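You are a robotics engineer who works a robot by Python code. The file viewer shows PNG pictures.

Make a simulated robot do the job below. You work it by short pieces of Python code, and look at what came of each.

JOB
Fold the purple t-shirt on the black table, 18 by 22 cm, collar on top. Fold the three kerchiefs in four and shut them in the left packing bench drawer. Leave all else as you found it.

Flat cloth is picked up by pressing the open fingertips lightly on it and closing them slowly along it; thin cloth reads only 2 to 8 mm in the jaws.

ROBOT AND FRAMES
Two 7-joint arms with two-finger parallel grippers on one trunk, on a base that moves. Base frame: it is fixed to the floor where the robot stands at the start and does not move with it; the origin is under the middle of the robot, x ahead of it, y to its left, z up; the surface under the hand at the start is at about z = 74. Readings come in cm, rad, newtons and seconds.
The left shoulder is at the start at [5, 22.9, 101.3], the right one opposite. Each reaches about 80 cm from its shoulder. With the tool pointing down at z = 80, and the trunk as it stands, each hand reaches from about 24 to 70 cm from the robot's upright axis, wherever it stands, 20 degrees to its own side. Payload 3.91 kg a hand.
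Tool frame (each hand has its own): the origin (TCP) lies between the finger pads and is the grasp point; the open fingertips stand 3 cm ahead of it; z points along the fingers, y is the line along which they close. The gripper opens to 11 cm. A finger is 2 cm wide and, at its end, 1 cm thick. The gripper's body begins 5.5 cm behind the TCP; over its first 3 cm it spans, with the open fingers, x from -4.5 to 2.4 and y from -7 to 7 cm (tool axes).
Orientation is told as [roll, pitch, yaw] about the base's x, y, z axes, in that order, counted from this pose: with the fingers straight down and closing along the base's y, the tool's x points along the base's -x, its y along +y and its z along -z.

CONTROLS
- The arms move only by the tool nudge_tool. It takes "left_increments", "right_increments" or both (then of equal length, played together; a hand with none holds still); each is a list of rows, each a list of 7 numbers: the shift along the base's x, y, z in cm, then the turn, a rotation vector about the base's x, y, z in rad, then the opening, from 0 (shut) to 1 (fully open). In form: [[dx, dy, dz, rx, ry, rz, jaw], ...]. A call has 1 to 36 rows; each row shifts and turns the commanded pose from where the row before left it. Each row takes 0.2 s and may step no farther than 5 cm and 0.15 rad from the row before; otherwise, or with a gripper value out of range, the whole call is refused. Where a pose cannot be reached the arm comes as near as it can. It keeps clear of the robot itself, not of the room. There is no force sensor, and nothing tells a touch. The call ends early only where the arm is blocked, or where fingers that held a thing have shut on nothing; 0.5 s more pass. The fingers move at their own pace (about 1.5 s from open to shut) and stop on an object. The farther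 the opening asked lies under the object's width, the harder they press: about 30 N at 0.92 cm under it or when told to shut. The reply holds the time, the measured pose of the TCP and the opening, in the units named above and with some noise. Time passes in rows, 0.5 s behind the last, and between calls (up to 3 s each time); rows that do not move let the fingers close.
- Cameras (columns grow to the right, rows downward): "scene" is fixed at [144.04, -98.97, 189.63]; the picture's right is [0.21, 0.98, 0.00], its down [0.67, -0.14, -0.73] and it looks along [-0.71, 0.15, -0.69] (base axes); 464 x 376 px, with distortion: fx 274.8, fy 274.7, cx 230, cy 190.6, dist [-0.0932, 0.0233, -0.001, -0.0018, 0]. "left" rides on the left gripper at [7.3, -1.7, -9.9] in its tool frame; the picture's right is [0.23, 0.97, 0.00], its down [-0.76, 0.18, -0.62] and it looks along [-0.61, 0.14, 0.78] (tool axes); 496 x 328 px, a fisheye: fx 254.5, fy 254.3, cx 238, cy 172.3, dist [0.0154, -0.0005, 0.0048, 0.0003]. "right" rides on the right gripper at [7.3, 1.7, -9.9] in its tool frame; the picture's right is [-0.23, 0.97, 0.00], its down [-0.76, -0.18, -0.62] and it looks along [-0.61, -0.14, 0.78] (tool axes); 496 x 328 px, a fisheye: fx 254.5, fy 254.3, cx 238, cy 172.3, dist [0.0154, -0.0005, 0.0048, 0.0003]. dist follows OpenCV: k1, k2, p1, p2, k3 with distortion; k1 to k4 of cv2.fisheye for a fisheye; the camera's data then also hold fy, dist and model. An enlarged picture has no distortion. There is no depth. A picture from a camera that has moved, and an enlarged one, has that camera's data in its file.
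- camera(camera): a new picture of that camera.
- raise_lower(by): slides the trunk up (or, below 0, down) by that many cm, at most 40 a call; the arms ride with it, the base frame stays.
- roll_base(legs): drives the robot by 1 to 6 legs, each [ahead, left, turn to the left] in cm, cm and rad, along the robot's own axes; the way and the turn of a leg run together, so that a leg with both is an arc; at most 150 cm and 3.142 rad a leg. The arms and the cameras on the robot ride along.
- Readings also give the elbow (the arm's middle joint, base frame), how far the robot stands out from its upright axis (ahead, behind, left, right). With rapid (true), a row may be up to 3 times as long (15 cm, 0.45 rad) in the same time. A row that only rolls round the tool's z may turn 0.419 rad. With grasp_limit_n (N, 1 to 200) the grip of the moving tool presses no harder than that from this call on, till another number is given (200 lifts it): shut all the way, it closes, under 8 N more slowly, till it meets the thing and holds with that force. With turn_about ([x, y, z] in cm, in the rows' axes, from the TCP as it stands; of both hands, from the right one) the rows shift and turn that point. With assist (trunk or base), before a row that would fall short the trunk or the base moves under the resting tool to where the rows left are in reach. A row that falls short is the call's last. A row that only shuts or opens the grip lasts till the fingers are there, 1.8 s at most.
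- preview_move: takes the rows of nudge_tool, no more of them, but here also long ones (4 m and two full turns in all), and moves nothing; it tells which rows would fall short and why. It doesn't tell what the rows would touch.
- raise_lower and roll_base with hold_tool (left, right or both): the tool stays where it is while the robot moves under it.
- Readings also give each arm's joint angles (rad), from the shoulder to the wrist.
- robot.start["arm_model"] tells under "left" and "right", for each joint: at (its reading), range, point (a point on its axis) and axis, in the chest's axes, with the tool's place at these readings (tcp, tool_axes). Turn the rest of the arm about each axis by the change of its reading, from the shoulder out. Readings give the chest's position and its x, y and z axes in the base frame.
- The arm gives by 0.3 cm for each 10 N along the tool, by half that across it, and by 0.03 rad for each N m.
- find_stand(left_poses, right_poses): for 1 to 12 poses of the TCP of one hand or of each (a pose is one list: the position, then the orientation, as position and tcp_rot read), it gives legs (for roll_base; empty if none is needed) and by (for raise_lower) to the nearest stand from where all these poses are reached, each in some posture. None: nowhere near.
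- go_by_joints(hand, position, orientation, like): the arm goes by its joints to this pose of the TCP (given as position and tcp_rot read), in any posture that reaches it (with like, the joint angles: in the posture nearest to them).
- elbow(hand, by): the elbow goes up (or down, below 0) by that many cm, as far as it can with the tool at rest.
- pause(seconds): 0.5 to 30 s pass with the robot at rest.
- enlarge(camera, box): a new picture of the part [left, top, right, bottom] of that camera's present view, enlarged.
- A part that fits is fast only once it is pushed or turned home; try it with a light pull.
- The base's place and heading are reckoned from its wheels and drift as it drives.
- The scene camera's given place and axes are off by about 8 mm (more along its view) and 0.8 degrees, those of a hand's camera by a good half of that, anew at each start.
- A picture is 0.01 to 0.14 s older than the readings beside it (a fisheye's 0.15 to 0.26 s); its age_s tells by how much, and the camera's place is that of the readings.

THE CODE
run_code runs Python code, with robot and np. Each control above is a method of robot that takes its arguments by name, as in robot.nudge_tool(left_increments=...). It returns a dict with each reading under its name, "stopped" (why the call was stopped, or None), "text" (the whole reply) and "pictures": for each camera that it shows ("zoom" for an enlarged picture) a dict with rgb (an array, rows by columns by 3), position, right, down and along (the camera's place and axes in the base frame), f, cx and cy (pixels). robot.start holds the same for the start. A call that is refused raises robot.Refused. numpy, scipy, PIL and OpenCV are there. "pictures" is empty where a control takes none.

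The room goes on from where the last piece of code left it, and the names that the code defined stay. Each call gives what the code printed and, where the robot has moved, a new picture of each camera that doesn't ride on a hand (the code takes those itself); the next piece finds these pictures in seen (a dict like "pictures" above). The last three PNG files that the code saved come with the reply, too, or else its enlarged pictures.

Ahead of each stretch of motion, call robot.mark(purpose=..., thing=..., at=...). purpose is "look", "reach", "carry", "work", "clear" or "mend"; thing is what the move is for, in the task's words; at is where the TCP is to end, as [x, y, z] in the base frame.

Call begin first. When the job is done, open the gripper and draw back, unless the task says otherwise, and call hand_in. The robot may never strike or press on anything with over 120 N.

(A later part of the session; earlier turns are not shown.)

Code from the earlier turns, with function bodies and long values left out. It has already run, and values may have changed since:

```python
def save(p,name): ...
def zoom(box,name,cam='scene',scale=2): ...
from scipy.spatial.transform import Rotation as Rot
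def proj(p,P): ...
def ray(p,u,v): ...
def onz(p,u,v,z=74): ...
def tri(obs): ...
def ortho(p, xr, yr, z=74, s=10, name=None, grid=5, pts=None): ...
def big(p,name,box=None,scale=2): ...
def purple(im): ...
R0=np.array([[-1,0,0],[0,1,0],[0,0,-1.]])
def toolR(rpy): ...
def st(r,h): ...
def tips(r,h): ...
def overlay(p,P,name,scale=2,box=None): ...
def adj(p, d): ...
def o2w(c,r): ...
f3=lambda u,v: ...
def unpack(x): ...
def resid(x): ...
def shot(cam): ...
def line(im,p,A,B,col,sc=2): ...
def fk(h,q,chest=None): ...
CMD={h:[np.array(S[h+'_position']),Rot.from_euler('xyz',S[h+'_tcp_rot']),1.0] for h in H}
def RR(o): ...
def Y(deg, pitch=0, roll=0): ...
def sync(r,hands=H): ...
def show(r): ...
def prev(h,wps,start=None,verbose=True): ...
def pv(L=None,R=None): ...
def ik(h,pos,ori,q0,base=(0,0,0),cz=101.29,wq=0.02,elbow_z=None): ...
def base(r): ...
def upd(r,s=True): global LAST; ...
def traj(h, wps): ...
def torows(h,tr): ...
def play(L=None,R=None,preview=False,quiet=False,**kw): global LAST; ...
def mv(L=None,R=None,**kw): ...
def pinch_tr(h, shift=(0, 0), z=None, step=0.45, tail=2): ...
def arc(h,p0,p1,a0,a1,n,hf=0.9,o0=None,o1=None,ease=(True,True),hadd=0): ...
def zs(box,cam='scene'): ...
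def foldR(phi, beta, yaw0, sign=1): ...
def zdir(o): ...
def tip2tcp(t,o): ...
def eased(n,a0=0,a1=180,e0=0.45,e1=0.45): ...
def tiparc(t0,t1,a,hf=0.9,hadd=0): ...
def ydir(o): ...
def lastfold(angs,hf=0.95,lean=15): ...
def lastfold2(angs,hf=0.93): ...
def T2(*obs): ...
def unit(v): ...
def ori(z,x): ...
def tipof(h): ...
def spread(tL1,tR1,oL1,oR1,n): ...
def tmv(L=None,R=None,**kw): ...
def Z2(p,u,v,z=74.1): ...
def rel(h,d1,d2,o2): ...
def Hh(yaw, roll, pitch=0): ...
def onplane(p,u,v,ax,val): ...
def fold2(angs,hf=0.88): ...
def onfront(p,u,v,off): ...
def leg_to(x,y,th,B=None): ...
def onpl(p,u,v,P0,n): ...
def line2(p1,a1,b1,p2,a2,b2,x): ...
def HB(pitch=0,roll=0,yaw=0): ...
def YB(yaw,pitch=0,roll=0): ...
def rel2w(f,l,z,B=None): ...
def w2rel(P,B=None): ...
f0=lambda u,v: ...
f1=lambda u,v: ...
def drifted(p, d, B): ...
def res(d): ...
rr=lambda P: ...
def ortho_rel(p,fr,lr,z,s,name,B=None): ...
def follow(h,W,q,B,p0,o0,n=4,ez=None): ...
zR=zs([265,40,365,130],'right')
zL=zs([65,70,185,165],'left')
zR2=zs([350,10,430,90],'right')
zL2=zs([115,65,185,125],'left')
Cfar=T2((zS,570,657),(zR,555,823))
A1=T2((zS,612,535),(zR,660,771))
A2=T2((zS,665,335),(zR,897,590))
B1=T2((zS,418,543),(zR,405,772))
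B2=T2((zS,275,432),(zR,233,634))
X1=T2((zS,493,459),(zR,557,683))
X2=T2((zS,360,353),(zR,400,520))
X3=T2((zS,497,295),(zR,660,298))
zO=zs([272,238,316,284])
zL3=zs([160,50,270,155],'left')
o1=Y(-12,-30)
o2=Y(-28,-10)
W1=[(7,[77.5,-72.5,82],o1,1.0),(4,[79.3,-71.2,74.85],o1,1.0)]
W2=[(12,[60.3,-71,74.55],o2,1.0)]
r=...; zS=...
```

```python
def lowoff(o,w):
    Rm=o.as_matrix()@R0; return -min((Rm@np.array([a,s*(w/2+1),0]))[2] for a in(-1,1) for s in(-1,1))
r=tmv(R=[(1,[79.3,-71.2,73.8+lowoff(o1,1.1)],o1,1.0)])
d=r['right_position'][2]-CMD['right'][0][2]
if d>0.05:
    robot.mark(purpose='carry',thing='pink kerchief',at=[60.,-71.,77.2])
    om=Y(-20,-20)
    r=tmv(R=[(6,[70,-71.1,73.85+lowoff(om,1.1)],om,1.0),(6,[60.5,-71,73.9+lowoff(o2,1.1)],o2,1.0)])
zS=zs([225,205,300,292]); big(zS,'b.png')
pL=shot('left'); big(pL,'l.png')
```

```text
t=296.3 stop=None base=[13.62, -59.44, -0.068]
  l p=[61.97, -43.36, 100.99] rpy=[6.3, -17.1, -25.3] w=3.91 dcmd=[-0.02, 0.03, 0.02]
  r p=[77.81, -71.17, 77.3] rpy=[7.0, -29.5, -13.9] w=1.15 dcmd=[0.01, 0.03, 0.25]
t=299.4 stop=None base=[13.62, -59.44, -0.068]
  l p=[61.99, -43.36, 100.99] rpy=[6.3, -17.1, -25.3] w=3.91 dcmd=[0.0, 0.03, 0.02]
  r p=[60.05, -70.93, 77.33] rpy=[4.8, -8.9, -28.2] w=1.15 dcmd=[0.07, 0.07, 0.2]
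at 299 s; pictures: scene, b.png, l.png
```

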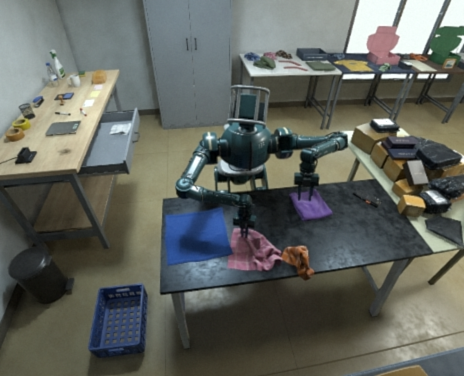

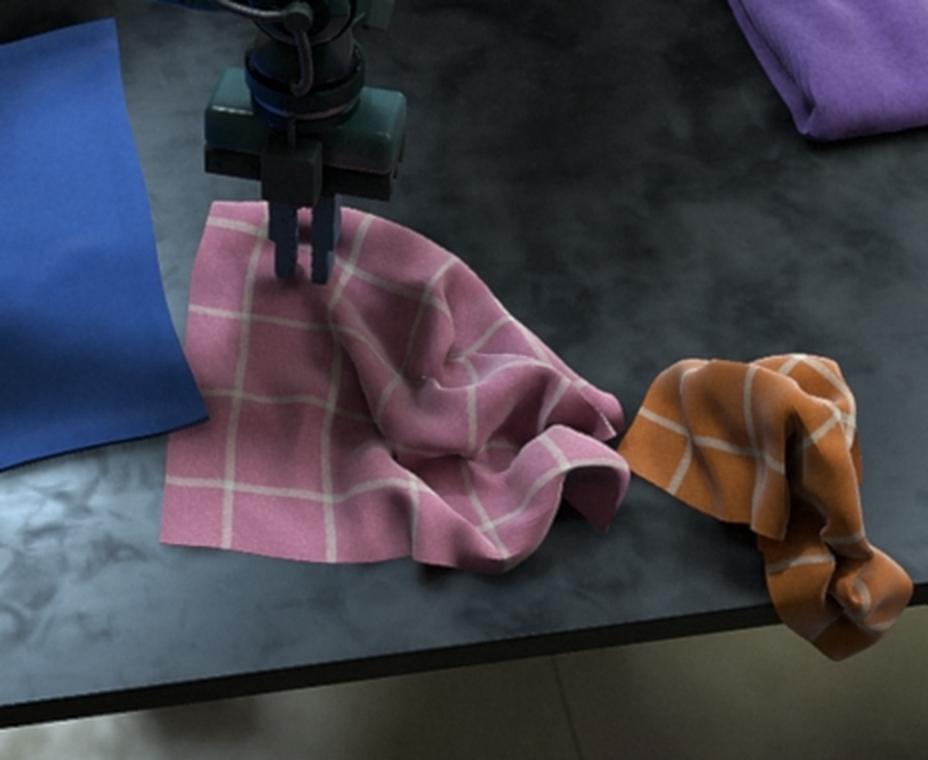

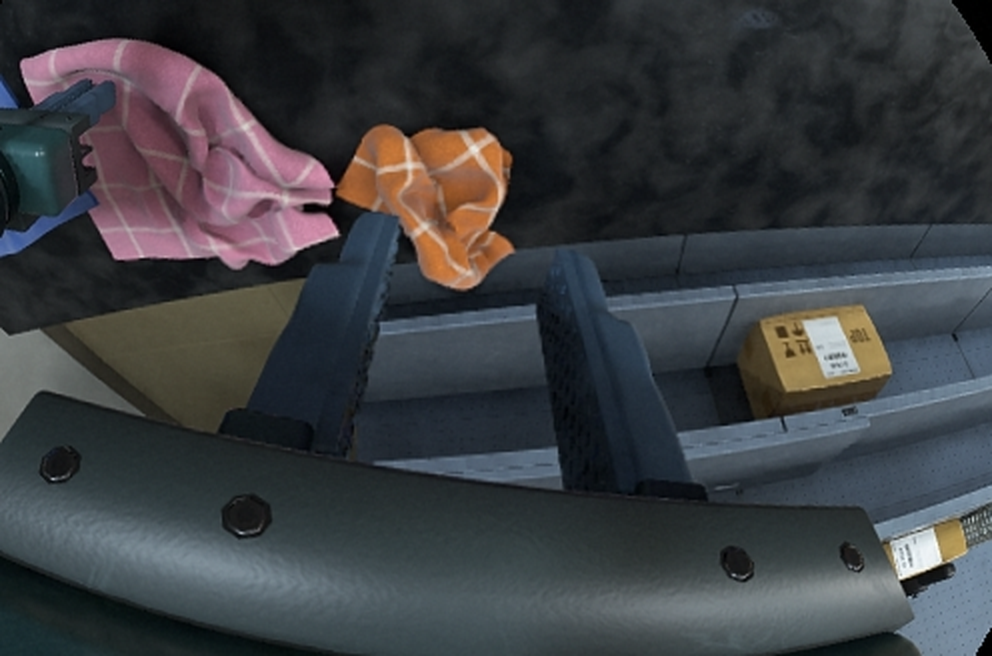

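```python
ortho(zS,(45,92),(-92,-42),74.3,20,'a.png')
zL=zs([0,10,180,145],'left'); big(zL,'c.png')
pR=shot('right'); big(pR,'r.png')
```

```text
at 299 s; pictures: a.png, c.png, r.png
```

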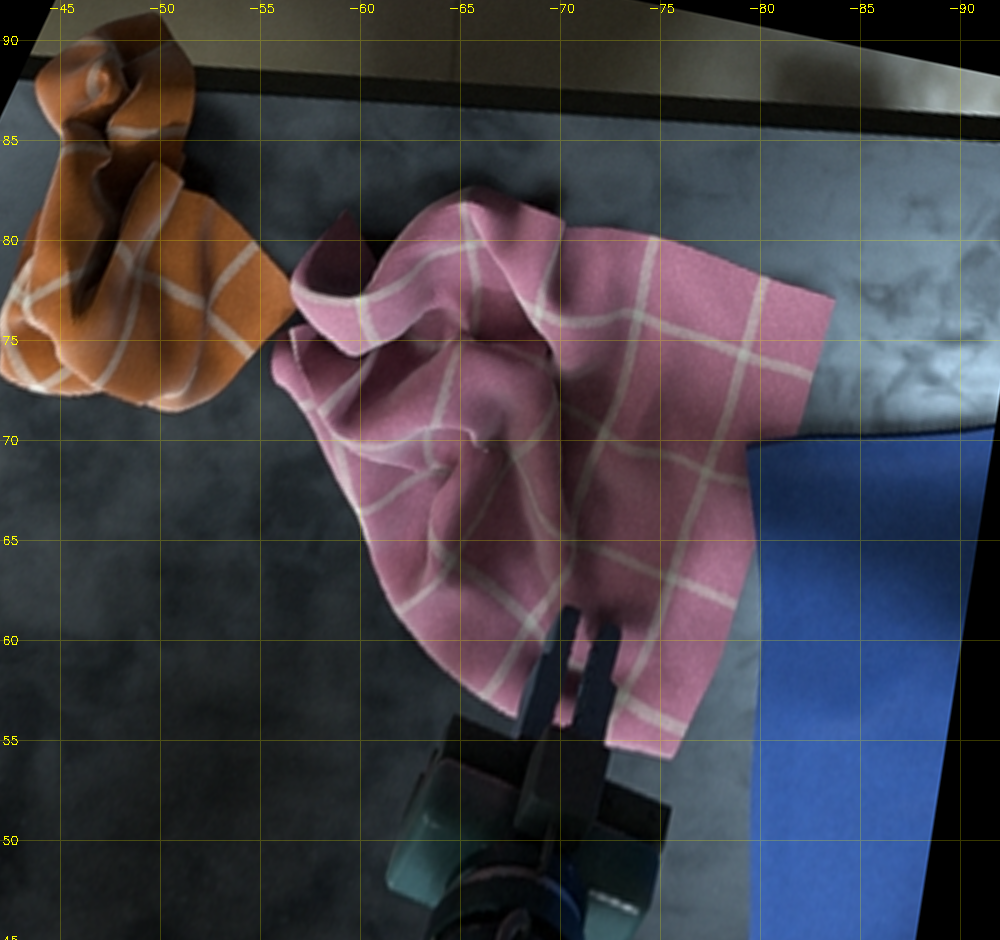

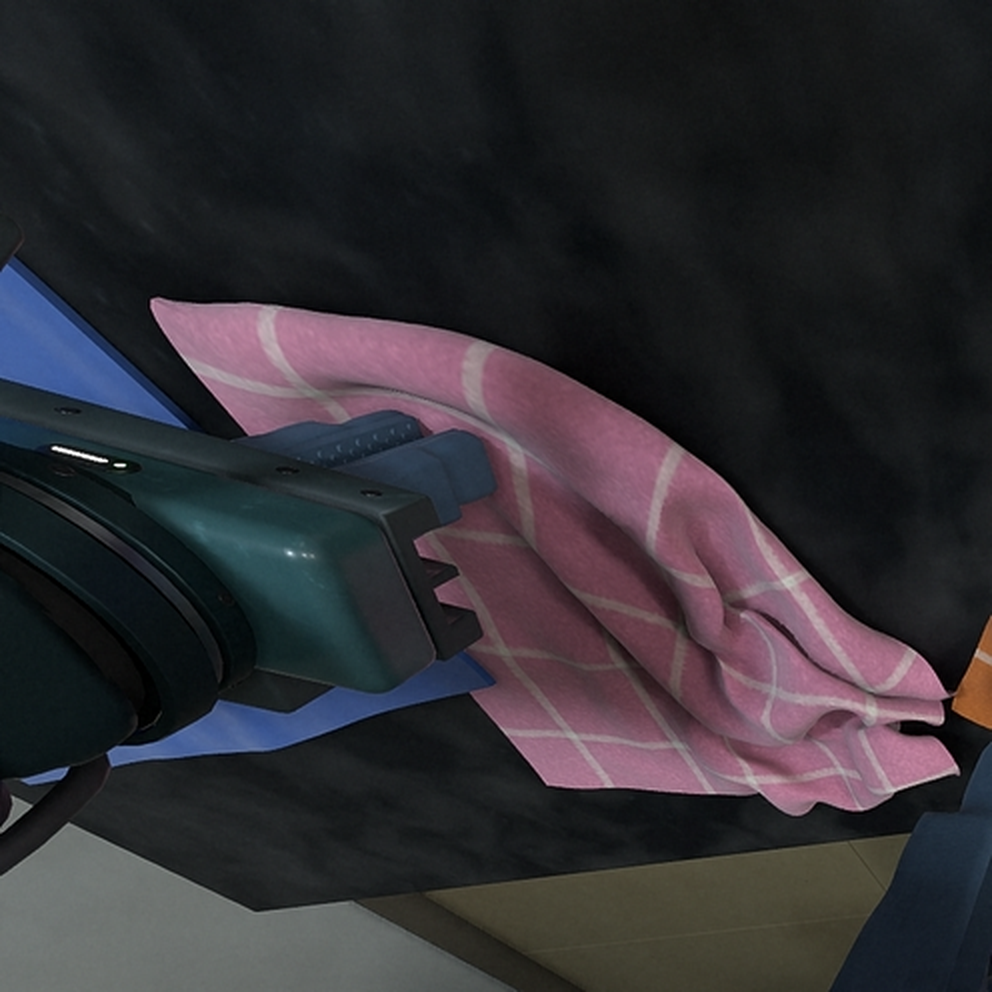

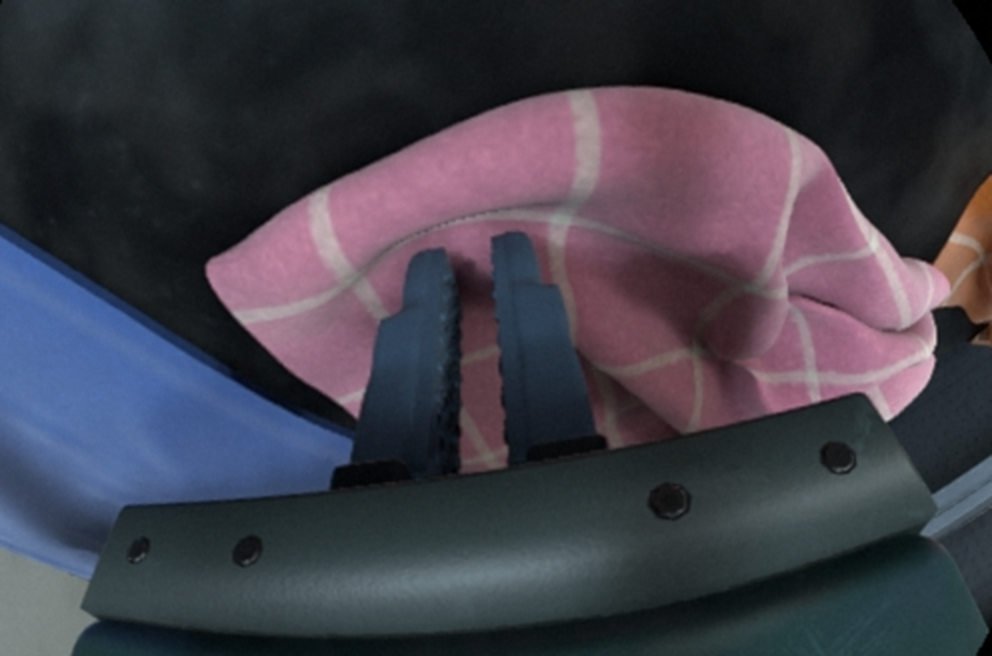

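```python
o3=Y(-15,-8)
robot.mark(purpose='carry',thing='pink kerchief',at=[54.,-64.,77.2])
r=tmv(R=[(7,[54,-64,73.92+lowoff(o3,1.1)],o3,1.0)])
robot.mark(purpose='reach',thing='pink kerchief',at=[70.,-76.,77.2])
r=tmv(R=[(2,[54.5,-64.3,78],o3,1.5),(6,[65,-74,85],Y(20,-6),4)])
zS=zs([225,195,300,282]); big(zS,'b.png'); ortho(zS,(45,92),(-92,-42),74.3,20,'a.png')
pR=shot('right'); big(pR,'r.png')
```

```text
t=301.2 stop=None base=[13.63, -59.43, -0.068]
  l p=[62.03, -43.37, 101.05] rpy=[6.3, -17.1, -25.4] w=3.91 dcmd=[0.04, 0.02, 0.08]
  r p=[53.65, -63.99, 77.31] rpy=[2.1, -7.7, -15.3] w=1.15 dcmd=[0.07, 0.01, 0.23]
t=303.6 stop=None base=[13.63, -59.44, -0.068]
  l p=[62.02, -43.37, 100.98] rpy=[6.3, -17.1, -25.3] w=3.91 dcmd=[0.03, 0.02, 0.01]
  r p=[64.65, -73.95, 88.01] rpy=[-1.9, -5.7, 20.0] w=3.98 dcmd=[-0.04, 0.05, 0.03]
at 304 s; pictures: scene, b.png, a.png, r.png
```

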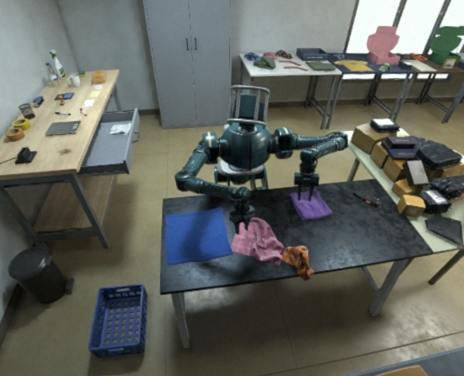

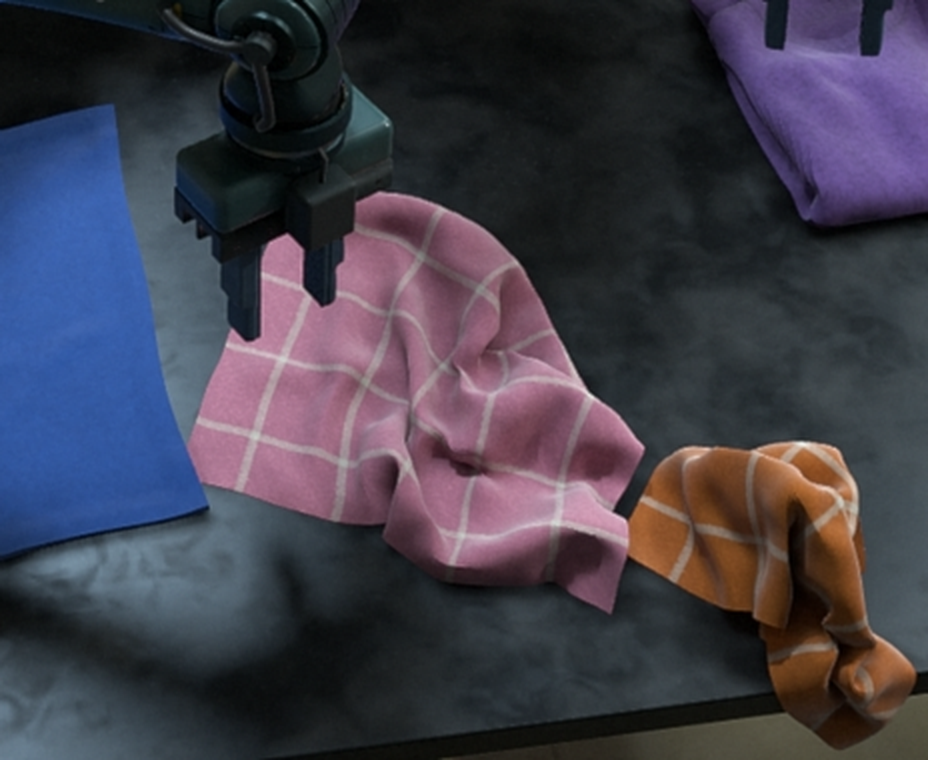

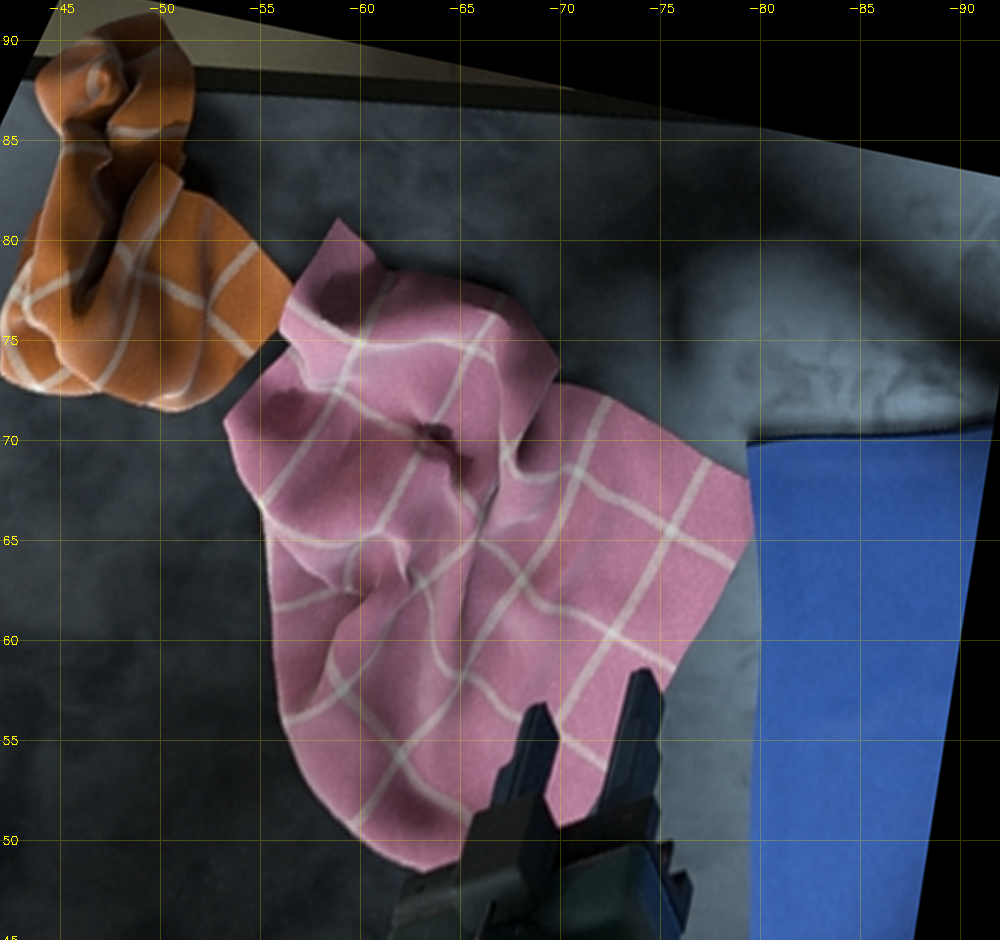

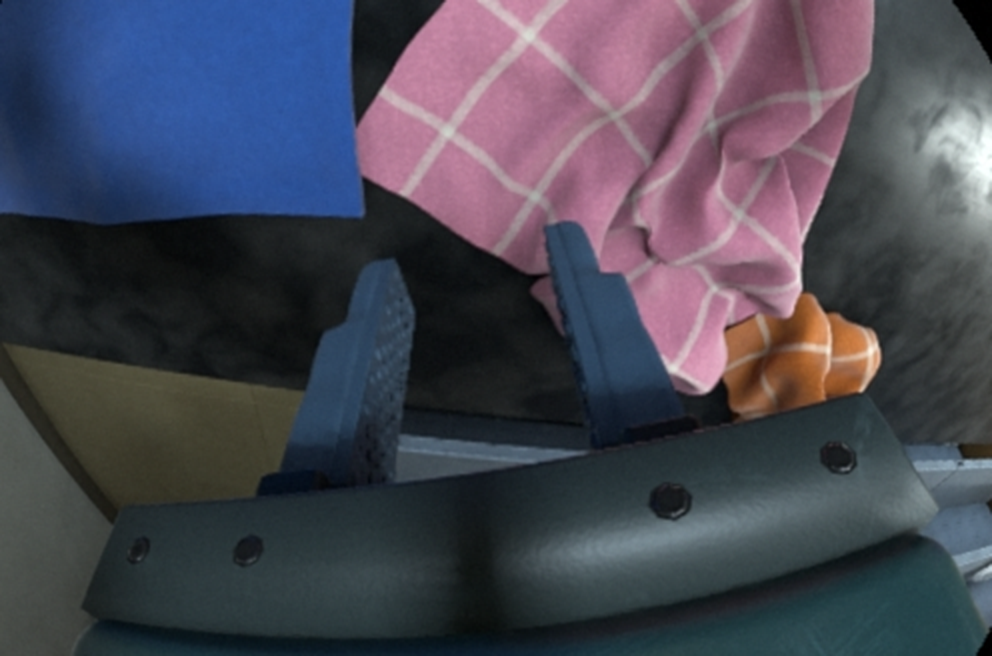

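```python
oL1=Y(-82,-27); oR1=Y(13,-6,10)
WL=[(9,[77.5,-58,84],oL1,3.2)]; WR=[(9,[66.6,-78,80],oR1,3.2)]
r=tmv(L=WL+[(4,[79.5,-59,75.3],oL1,3.2),(6,[69.5,-57,74.2],Y(-82,-3),3.2)],R=WR+[(4,[67,-79,74.6],oR1,3.2),(6,[65,-75,74.2],Y(13,-3),3.2)],preview=True)
if 'short' not in r['text']:
    robot.mark(purpose='reach',thing='pink kerchief',at=[78.,-59.,78.])
    r=tmv(L=WL,R=WR)
    pL=shot('left'); pR=shot('right'); big(pL,'l.png'); big(pR,'r.png')
    zS=zs([225,205,300,292]); big(zS,'b.png')
```

```text
preview: every row is in reach
left 19 rows; max step 3.45 cm 0.114 rad
right 19 rows; max step 1.80 cm 0.030 rad
t=306.0 stop=None base=[13.63, -59.43, -0.068]
  l p=[76.16, -58.0, 86.66] rpy=[26.7, -3.5, -83.0] w=3.31 dcmd=[0.02, 0.0, -0.01]
  r p=[66.24, -78.48, 82.93] rpy=[8.6, -8.1, 12.1] w=3.38 dcmd=[-0.05, 0.04, -0.01]
at 306 s; pictures: scene, l.png, r.png, b.png
```

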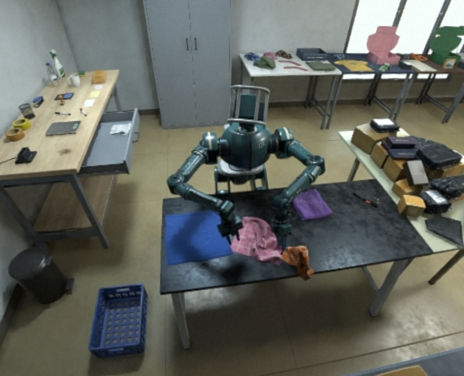

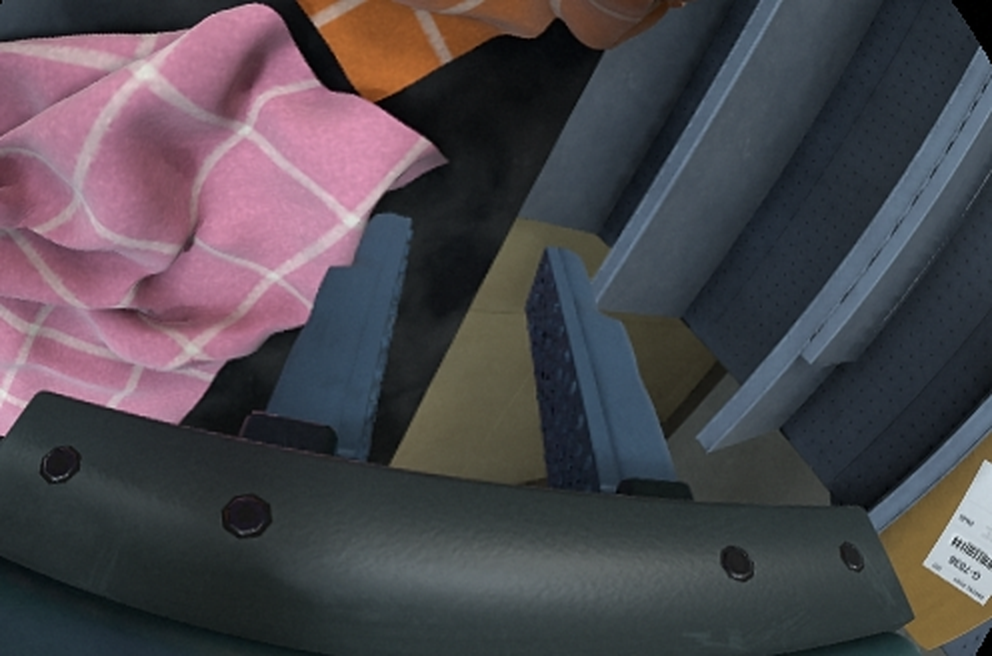

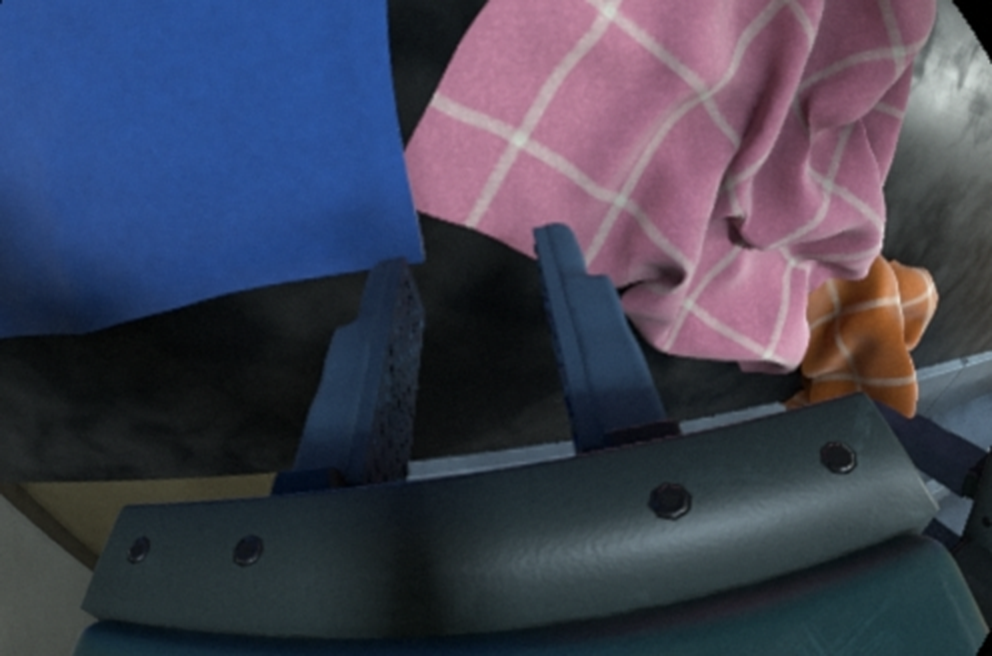

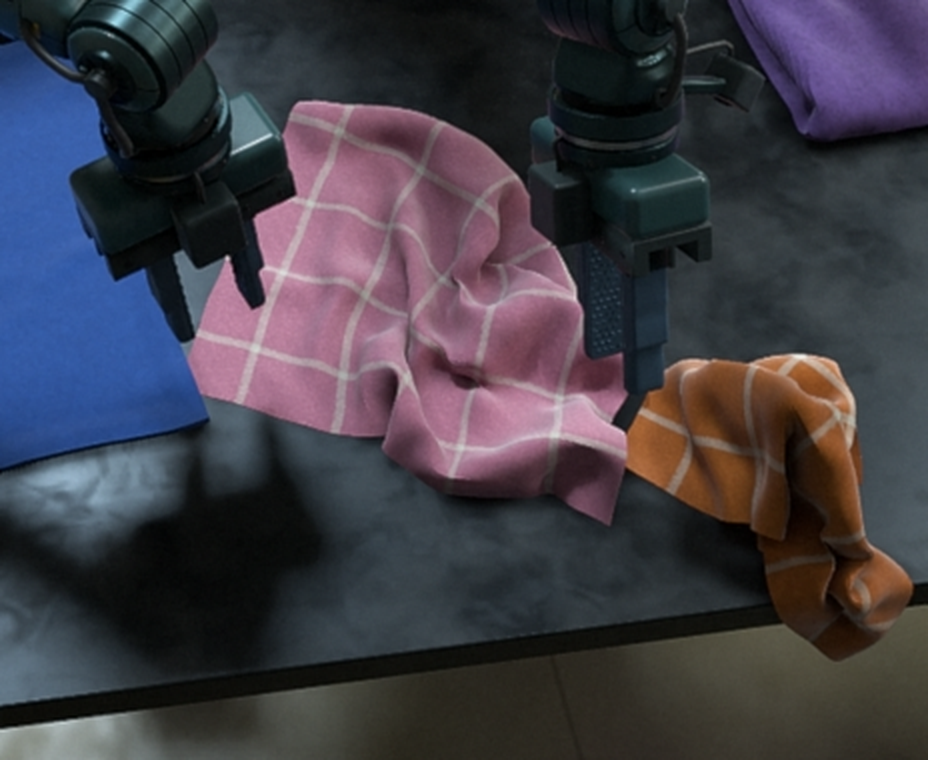

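```python
print('left corner'); CL=T2((zS,612,524),(pL,448,161))
print('stripe end on left edge'); T2((zS,627,453),(pL,426,144))
print('crossing'); T2((zS,555,437),(pL,352,219)); T2((zS,555,396),(pL,247,131))
print('right'); a1=Z2(pR,433,100,74.2); a2=Z2(pR,404,153,74.2); b1=Z2(pR,469,226,74.2); b2=Z2(pR,417,211,74.2); xr=Z2(pR,520,137,74.2)
Z2(zS,255,348,74.2); Z2(pR,424,261,74.4)
da=unit(a2-a1); db=unit(b2-b1); s=np.linalg.lstsq(np.c_[da[:2],-db[:2]],(b1-a1)[:2],rcond=None)[0]; CR=a1+da*s[0]; print(CR,s)
zL=zs([150,40,250,130],'left'); big(zL,'c.png')
z4=zs([258,255,282,279]); big(z4,'a.png')
```

```text
left corner
[ 81.2  -58.79  74.53] [0.04 0.04]
stripe end on left edge
[ 78.55 -57.32  77.15] [0.03 0.03]
crossing
[ 76.62 -60.85  76.95] [0. 0.]
[ 72.38 -58.9   74.14] [0.18 0.18]
right
[ 63.43 -78.32  74.2 ]
[ 65.32 -79.42  74.2 ]
[ 68.69 -77.1   74.2 ]
[ 67.77 -79.1   74.2 ]
[ 65.02 -75.22  74.2 ]
[ 65.42 -75.52  74.2 ]
[ 70.01 -78.98  74.4 ]
[ 67.146 -80.473  74.2  ] [4.299 3.712]
at 306 s; pictures: c.png, a.png
```

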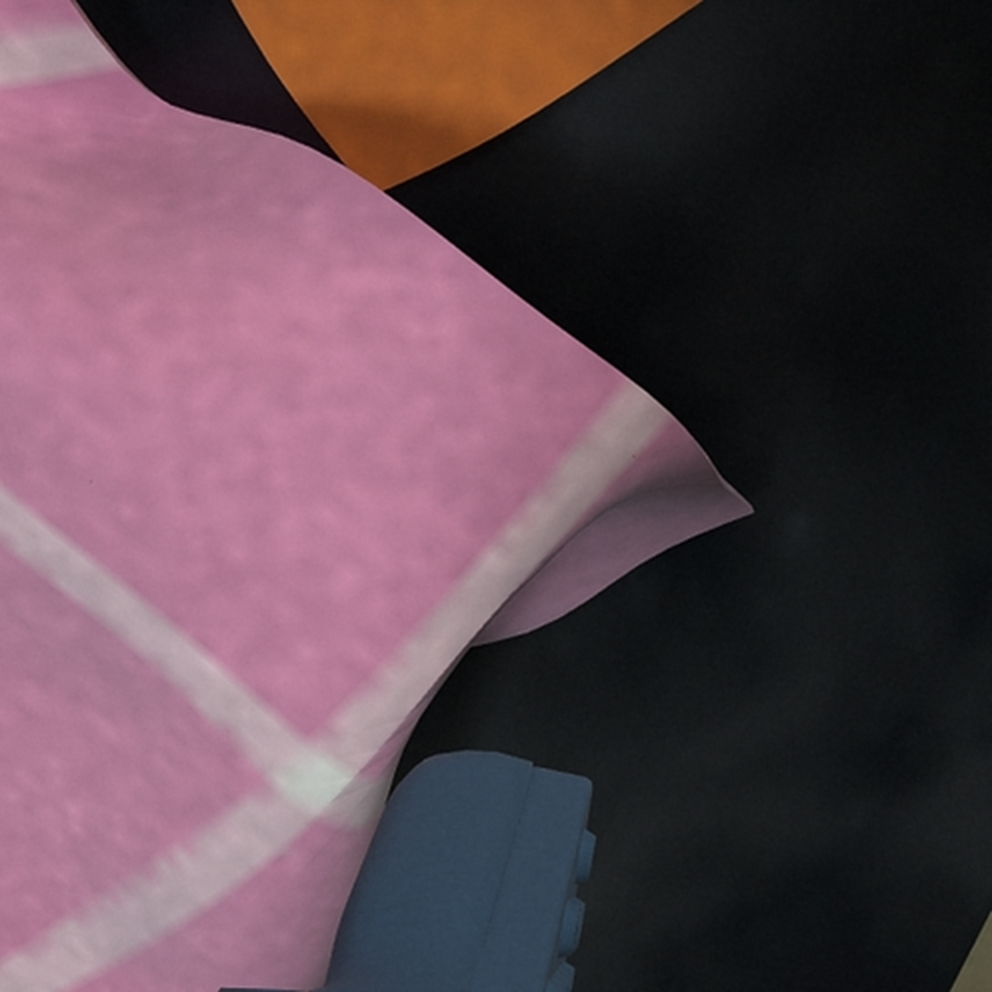

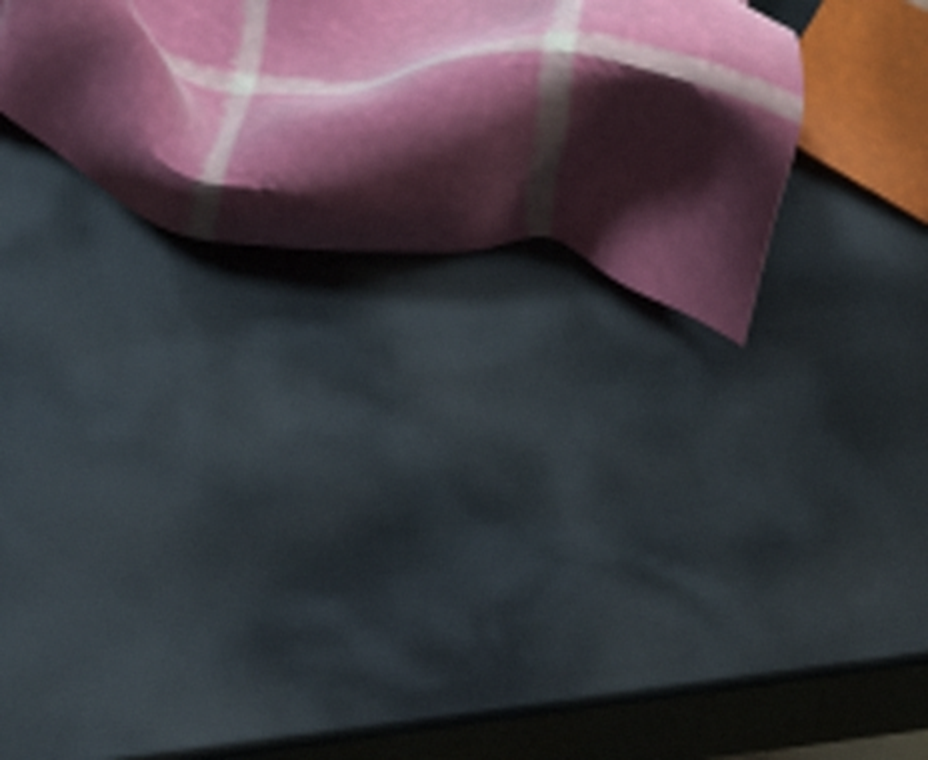

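```python
bis=unit(-da-db); yawR=np.degrees(np.arctan2(bis[1],bis[0]))-90; print(bis,yawR)
oa=Y(yawR,-2,-10); ob=Y(yawR,0,-1)
pa=CR+1.65*bis; pb=pa+3.6*bis+[-2.5,0,0]
oc=Y(-82,-10); od=Y(-80,-3)
WL=[(3,[73.5,-59.3,78],oc,1.0),(3,[72.4,-59.3,73.92+lowoff(oc,1)],oc,1.0),(10,[57.5,-57,73.95+lowoff(od,1)],od,1.0),(2,[58,-57,78],od,1.5),(4,[67,-56,80.5],Y(-82,-6),3.2)]
WR=[(3,[pa[0],pa[1],76.8],oa,3.3),(3,[pa[0],pa[1],73.92+lowoff(oa,3.3)],oa,3.3),(5,[*(pa+0.7*(pb-pa))[:2],73.92+lowoff(oa,3.3)],oa,3.3),(5,[pb[0],pb[1],73.95+lowoff(ob,3.3)],ob,3.3)]
r=tmv(L=WL,R=WR,preview=True)
if 'short' not in r['text']:
    robot.mark(purpose='work',thing='pink kerchief',at=[57.5,-57.,77.2])
    r=tmv(L=WL,R=WR)
    pL=shot('left'); pR=shot('right'); big(pL,'l.png'); big(pR,'r.png')
    zS=zs([225,195,300,282]); big(zS,'b.png')
```

```text
[-0.304  0.953 -0.   ] 17.668888215825092
preview: every row is in reach
left 22 rows; max step 2.92 cm 0.099 rad
right 22 rows; max step 1.26 cm 0.123 rad
t=311.0 stop=None base=[13.63, -59.44, -0.068]
  l p=[66.74, -56.01, 83.51] rpy=[5.6, -0.6, -81.9] w=3.17 dcmd=[0.05, -0.01, 0.03]
  r p=[63.02, -75.37, 77.13] rpy=[-1.1, 0.0, 17.4] w=3.36 dcmd=[-0.03, 0.05, 0.13]
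at 311 s; pictures: scene, l.png, r.png, b.png
```

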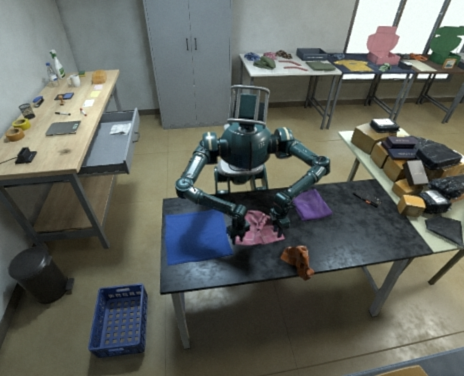

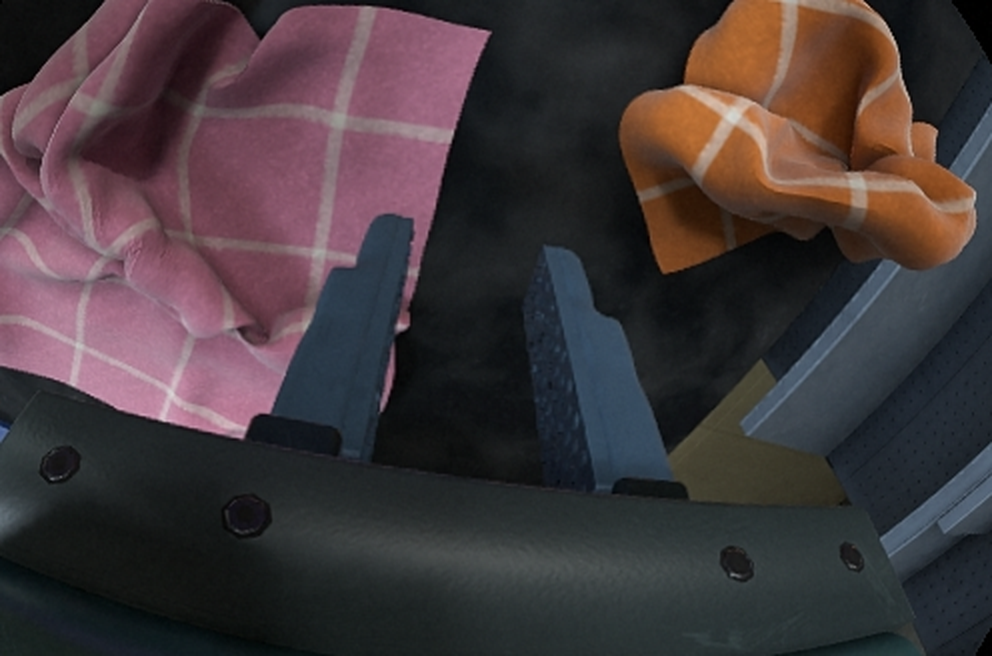

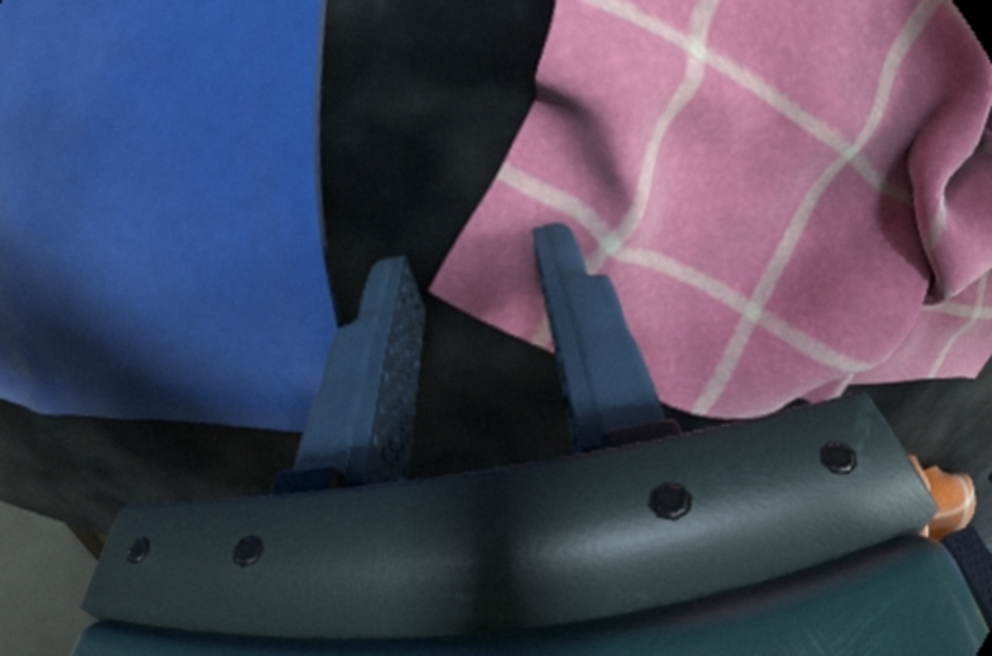

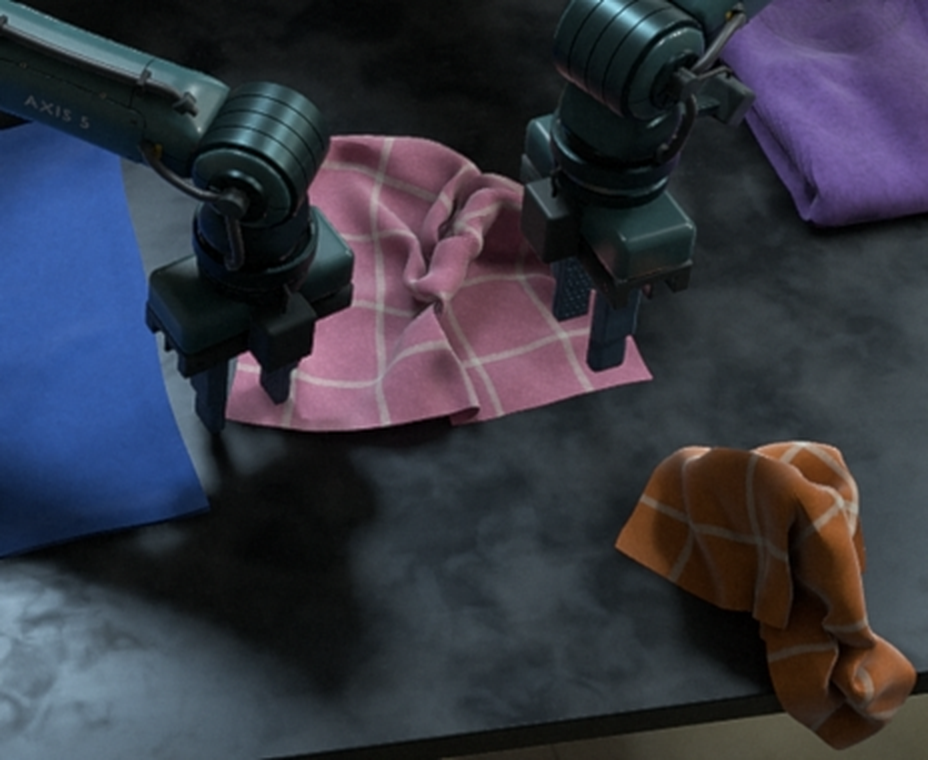

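```python
CL=Z2(pL,491,31,74.25); e1=unit(Z2(pL,366,8,74.3)-CL); e2=unit(Z2(pL,450,135,74.25)-CL); T2((zS,652,378),(pL,491,31))
bL=unit((e1+e2)*[1,1,0]); yawL=np.degrees(np.arctan2(-bL[1],-bL[0]))-90; print(bL,yawL)
print('pitch',np.linalg.norm(Z2(pL,338,122,74.3)-Z2(pL,320,255,74.3)), np.linalg.norm(Z2(pR,608,246,74.3)-Z2(pR,752,312,74.5)))
oL=Y(yawL,0); pL0=CL+1.5*bL
WL=[(4,[pL0[0],pL0[1],76.3],oL,3.3),(3,[pL0[0],pL0[1],73.95],oL,3.3)]
r=tmv(L=WL,preview=True)
if 'short' not in r['text']:
    robot.mark(purpose='reach',thing='pink kerchief',at=[float(pL0[0]),float(pL0[1]),77.])
    r=tmv(L=WL)
    pL=shot('left'); big(pL,'l.png')
```

```text
[ 66.13 -50.67  74.25]
[ 62.02 -51.2   74.3 ]
[ 66.13 -54.63  74.25]
[ 66.12 -50.74  74.03] [0.07 0.07]
[-0.66  -0.751  0.   ] -41.31083179224512
[ 62.22 -55.29  74.3 ]
[ 62.77 -60.76  74.3 ]
[ 61.83 -71.89  74.3 ]
[ 63.36 -66.75  74.5 ]
pitch 5.498782299148585 5.374256704523907
preview: every row is in reach
left 7 rows; max step 1.89 cm 0.179 rad
Traceback (most recent call last):
  File "code150", line 9, in <module>
    r=tmv(L=WL)
  File "code73", line 6, in tmv
    return mv(f(L,'left'),f(R,'right'),**kw)
  File "code15", line 41, in mv
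    return play(traj('left',L) if L else None,traj('right',R) if R else None,**kw)
  File "code15", line 34, in play
    r=robot.nudge_tool(**{h+'_increments':torows(h,t) for h,t in part.items()},**kw); LAST=r
Refused: row 1 steps farther than a row can; nothing moved
at 311 s; pictures: scene
```

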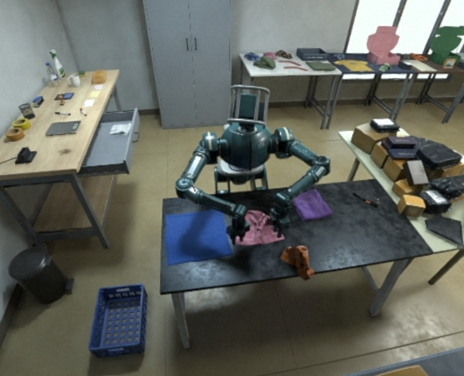

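```python
WL=[(5,[pL0[0],pL0[1],76.3],oL,3.3),(3,[pL0[0],pL0[1],73.95],oL,3.3)]
r=tmv(L=WL)
pL=shot('left'); big(pL,'l.png')
```

```text
t=312.9 stop=None base=[13.62, -59.43, -0.068]
  l p=[65.18, -51.77, 77.21] rpy=[-0.1, -0.1, -41.3] w=3.17 dcmd=[0.04, 0.02, 0.26]
  r p=[62.99, -75.36, 77.13] rpy=[-1.1, 0.0, 17.4] w=3.36 dcmd=[-0.06, 0.06, 0.13]
at 313 s; pictures: scene, l.png
```

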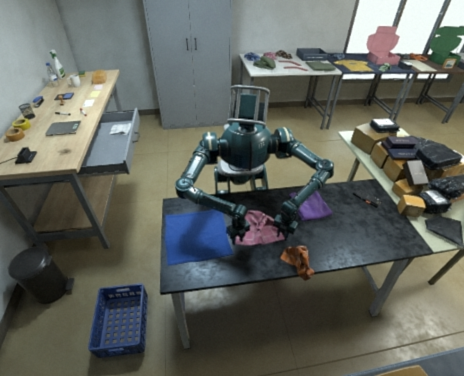

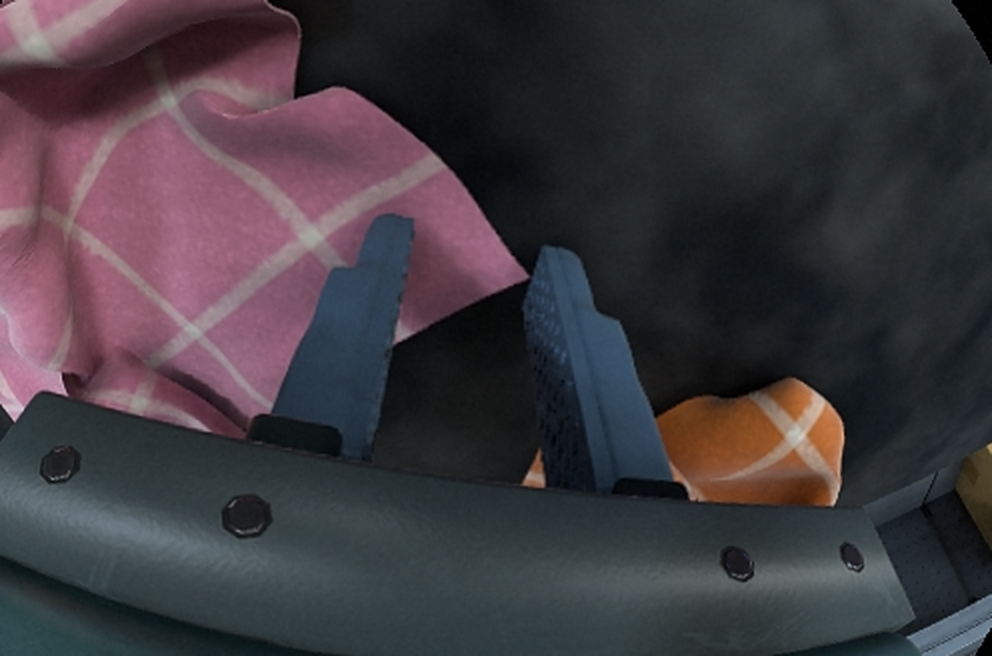

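```python
def tilt(o,b,deg): return Rot.from_rotvec(np.radians(deg)*np.cross([0,0,-1.],b))*o
robot.mark(purpose='work',thing='pink kerchief',at=[63.,-64.,82.])
oR=tilt(Y(yawR,0),bis,1.5); oL2=tilt(oL,bL,1.5)
tR=tipof('right'); tL=tipof('left')
r=tmv(L=[(1,[tL[0],tL[1],74.0],oL2,3.3)],R=[(1,[tR[0],tR[1],73.97],oR,3.3)],quiet=True)
r=play(L=pinch_tr('left',shift=bL[:2]*0.7),R=pinch_tr('right',shift=bis[:2]*0.7))
tR=tipof('right'); tL=tipof('left')
r=tmv(L=[(4,tL+[-1,0,4],Y(yawL-5,0),0)],R=[(4,tR+[-1,0,4],Y(yawR+10,0),0)])
zL=zs([170,70,300,200],'left'); zR=zs([170,70,300,200],'right'); big(zL,'l.png',scale=1.5); big(zR,'r.png',scale=1.5)
zS=zs([225,195,300,282]); big(zS,'b.png')
```

```text
t=315.0 stop=None base=[13.63, -59.44, -0.068]
  l p=[64.53, -52.48, 77.23] rpy=[-1.6, -0.3, -41.3] w=0.00 dcmd=[0.01, 0.02, 0.23]
  r p=[62.68, -74.49, 77.1] rpy=[1.5, -0.3, 17.7] w=0.21 dcmd=[-0.09, 0.09, 0.13]
t=316.3 stop=None base=[13.63, -59.44, -0.068]
  l p=[63.46, -52.5, 80.99] rpy=[0.1, 0.0, -46.5] w=0.00 dcmd=[-0.01, 0.06, -0.01]
  r p=[61.71, -74.47, 80.91] rpy=[0.0, 0.2, 27.6] w=0.18 dcmd=[-0.03, 0.03, -0.06]
at 316 s; pictures: scene, l.png, r.png, b.png
```

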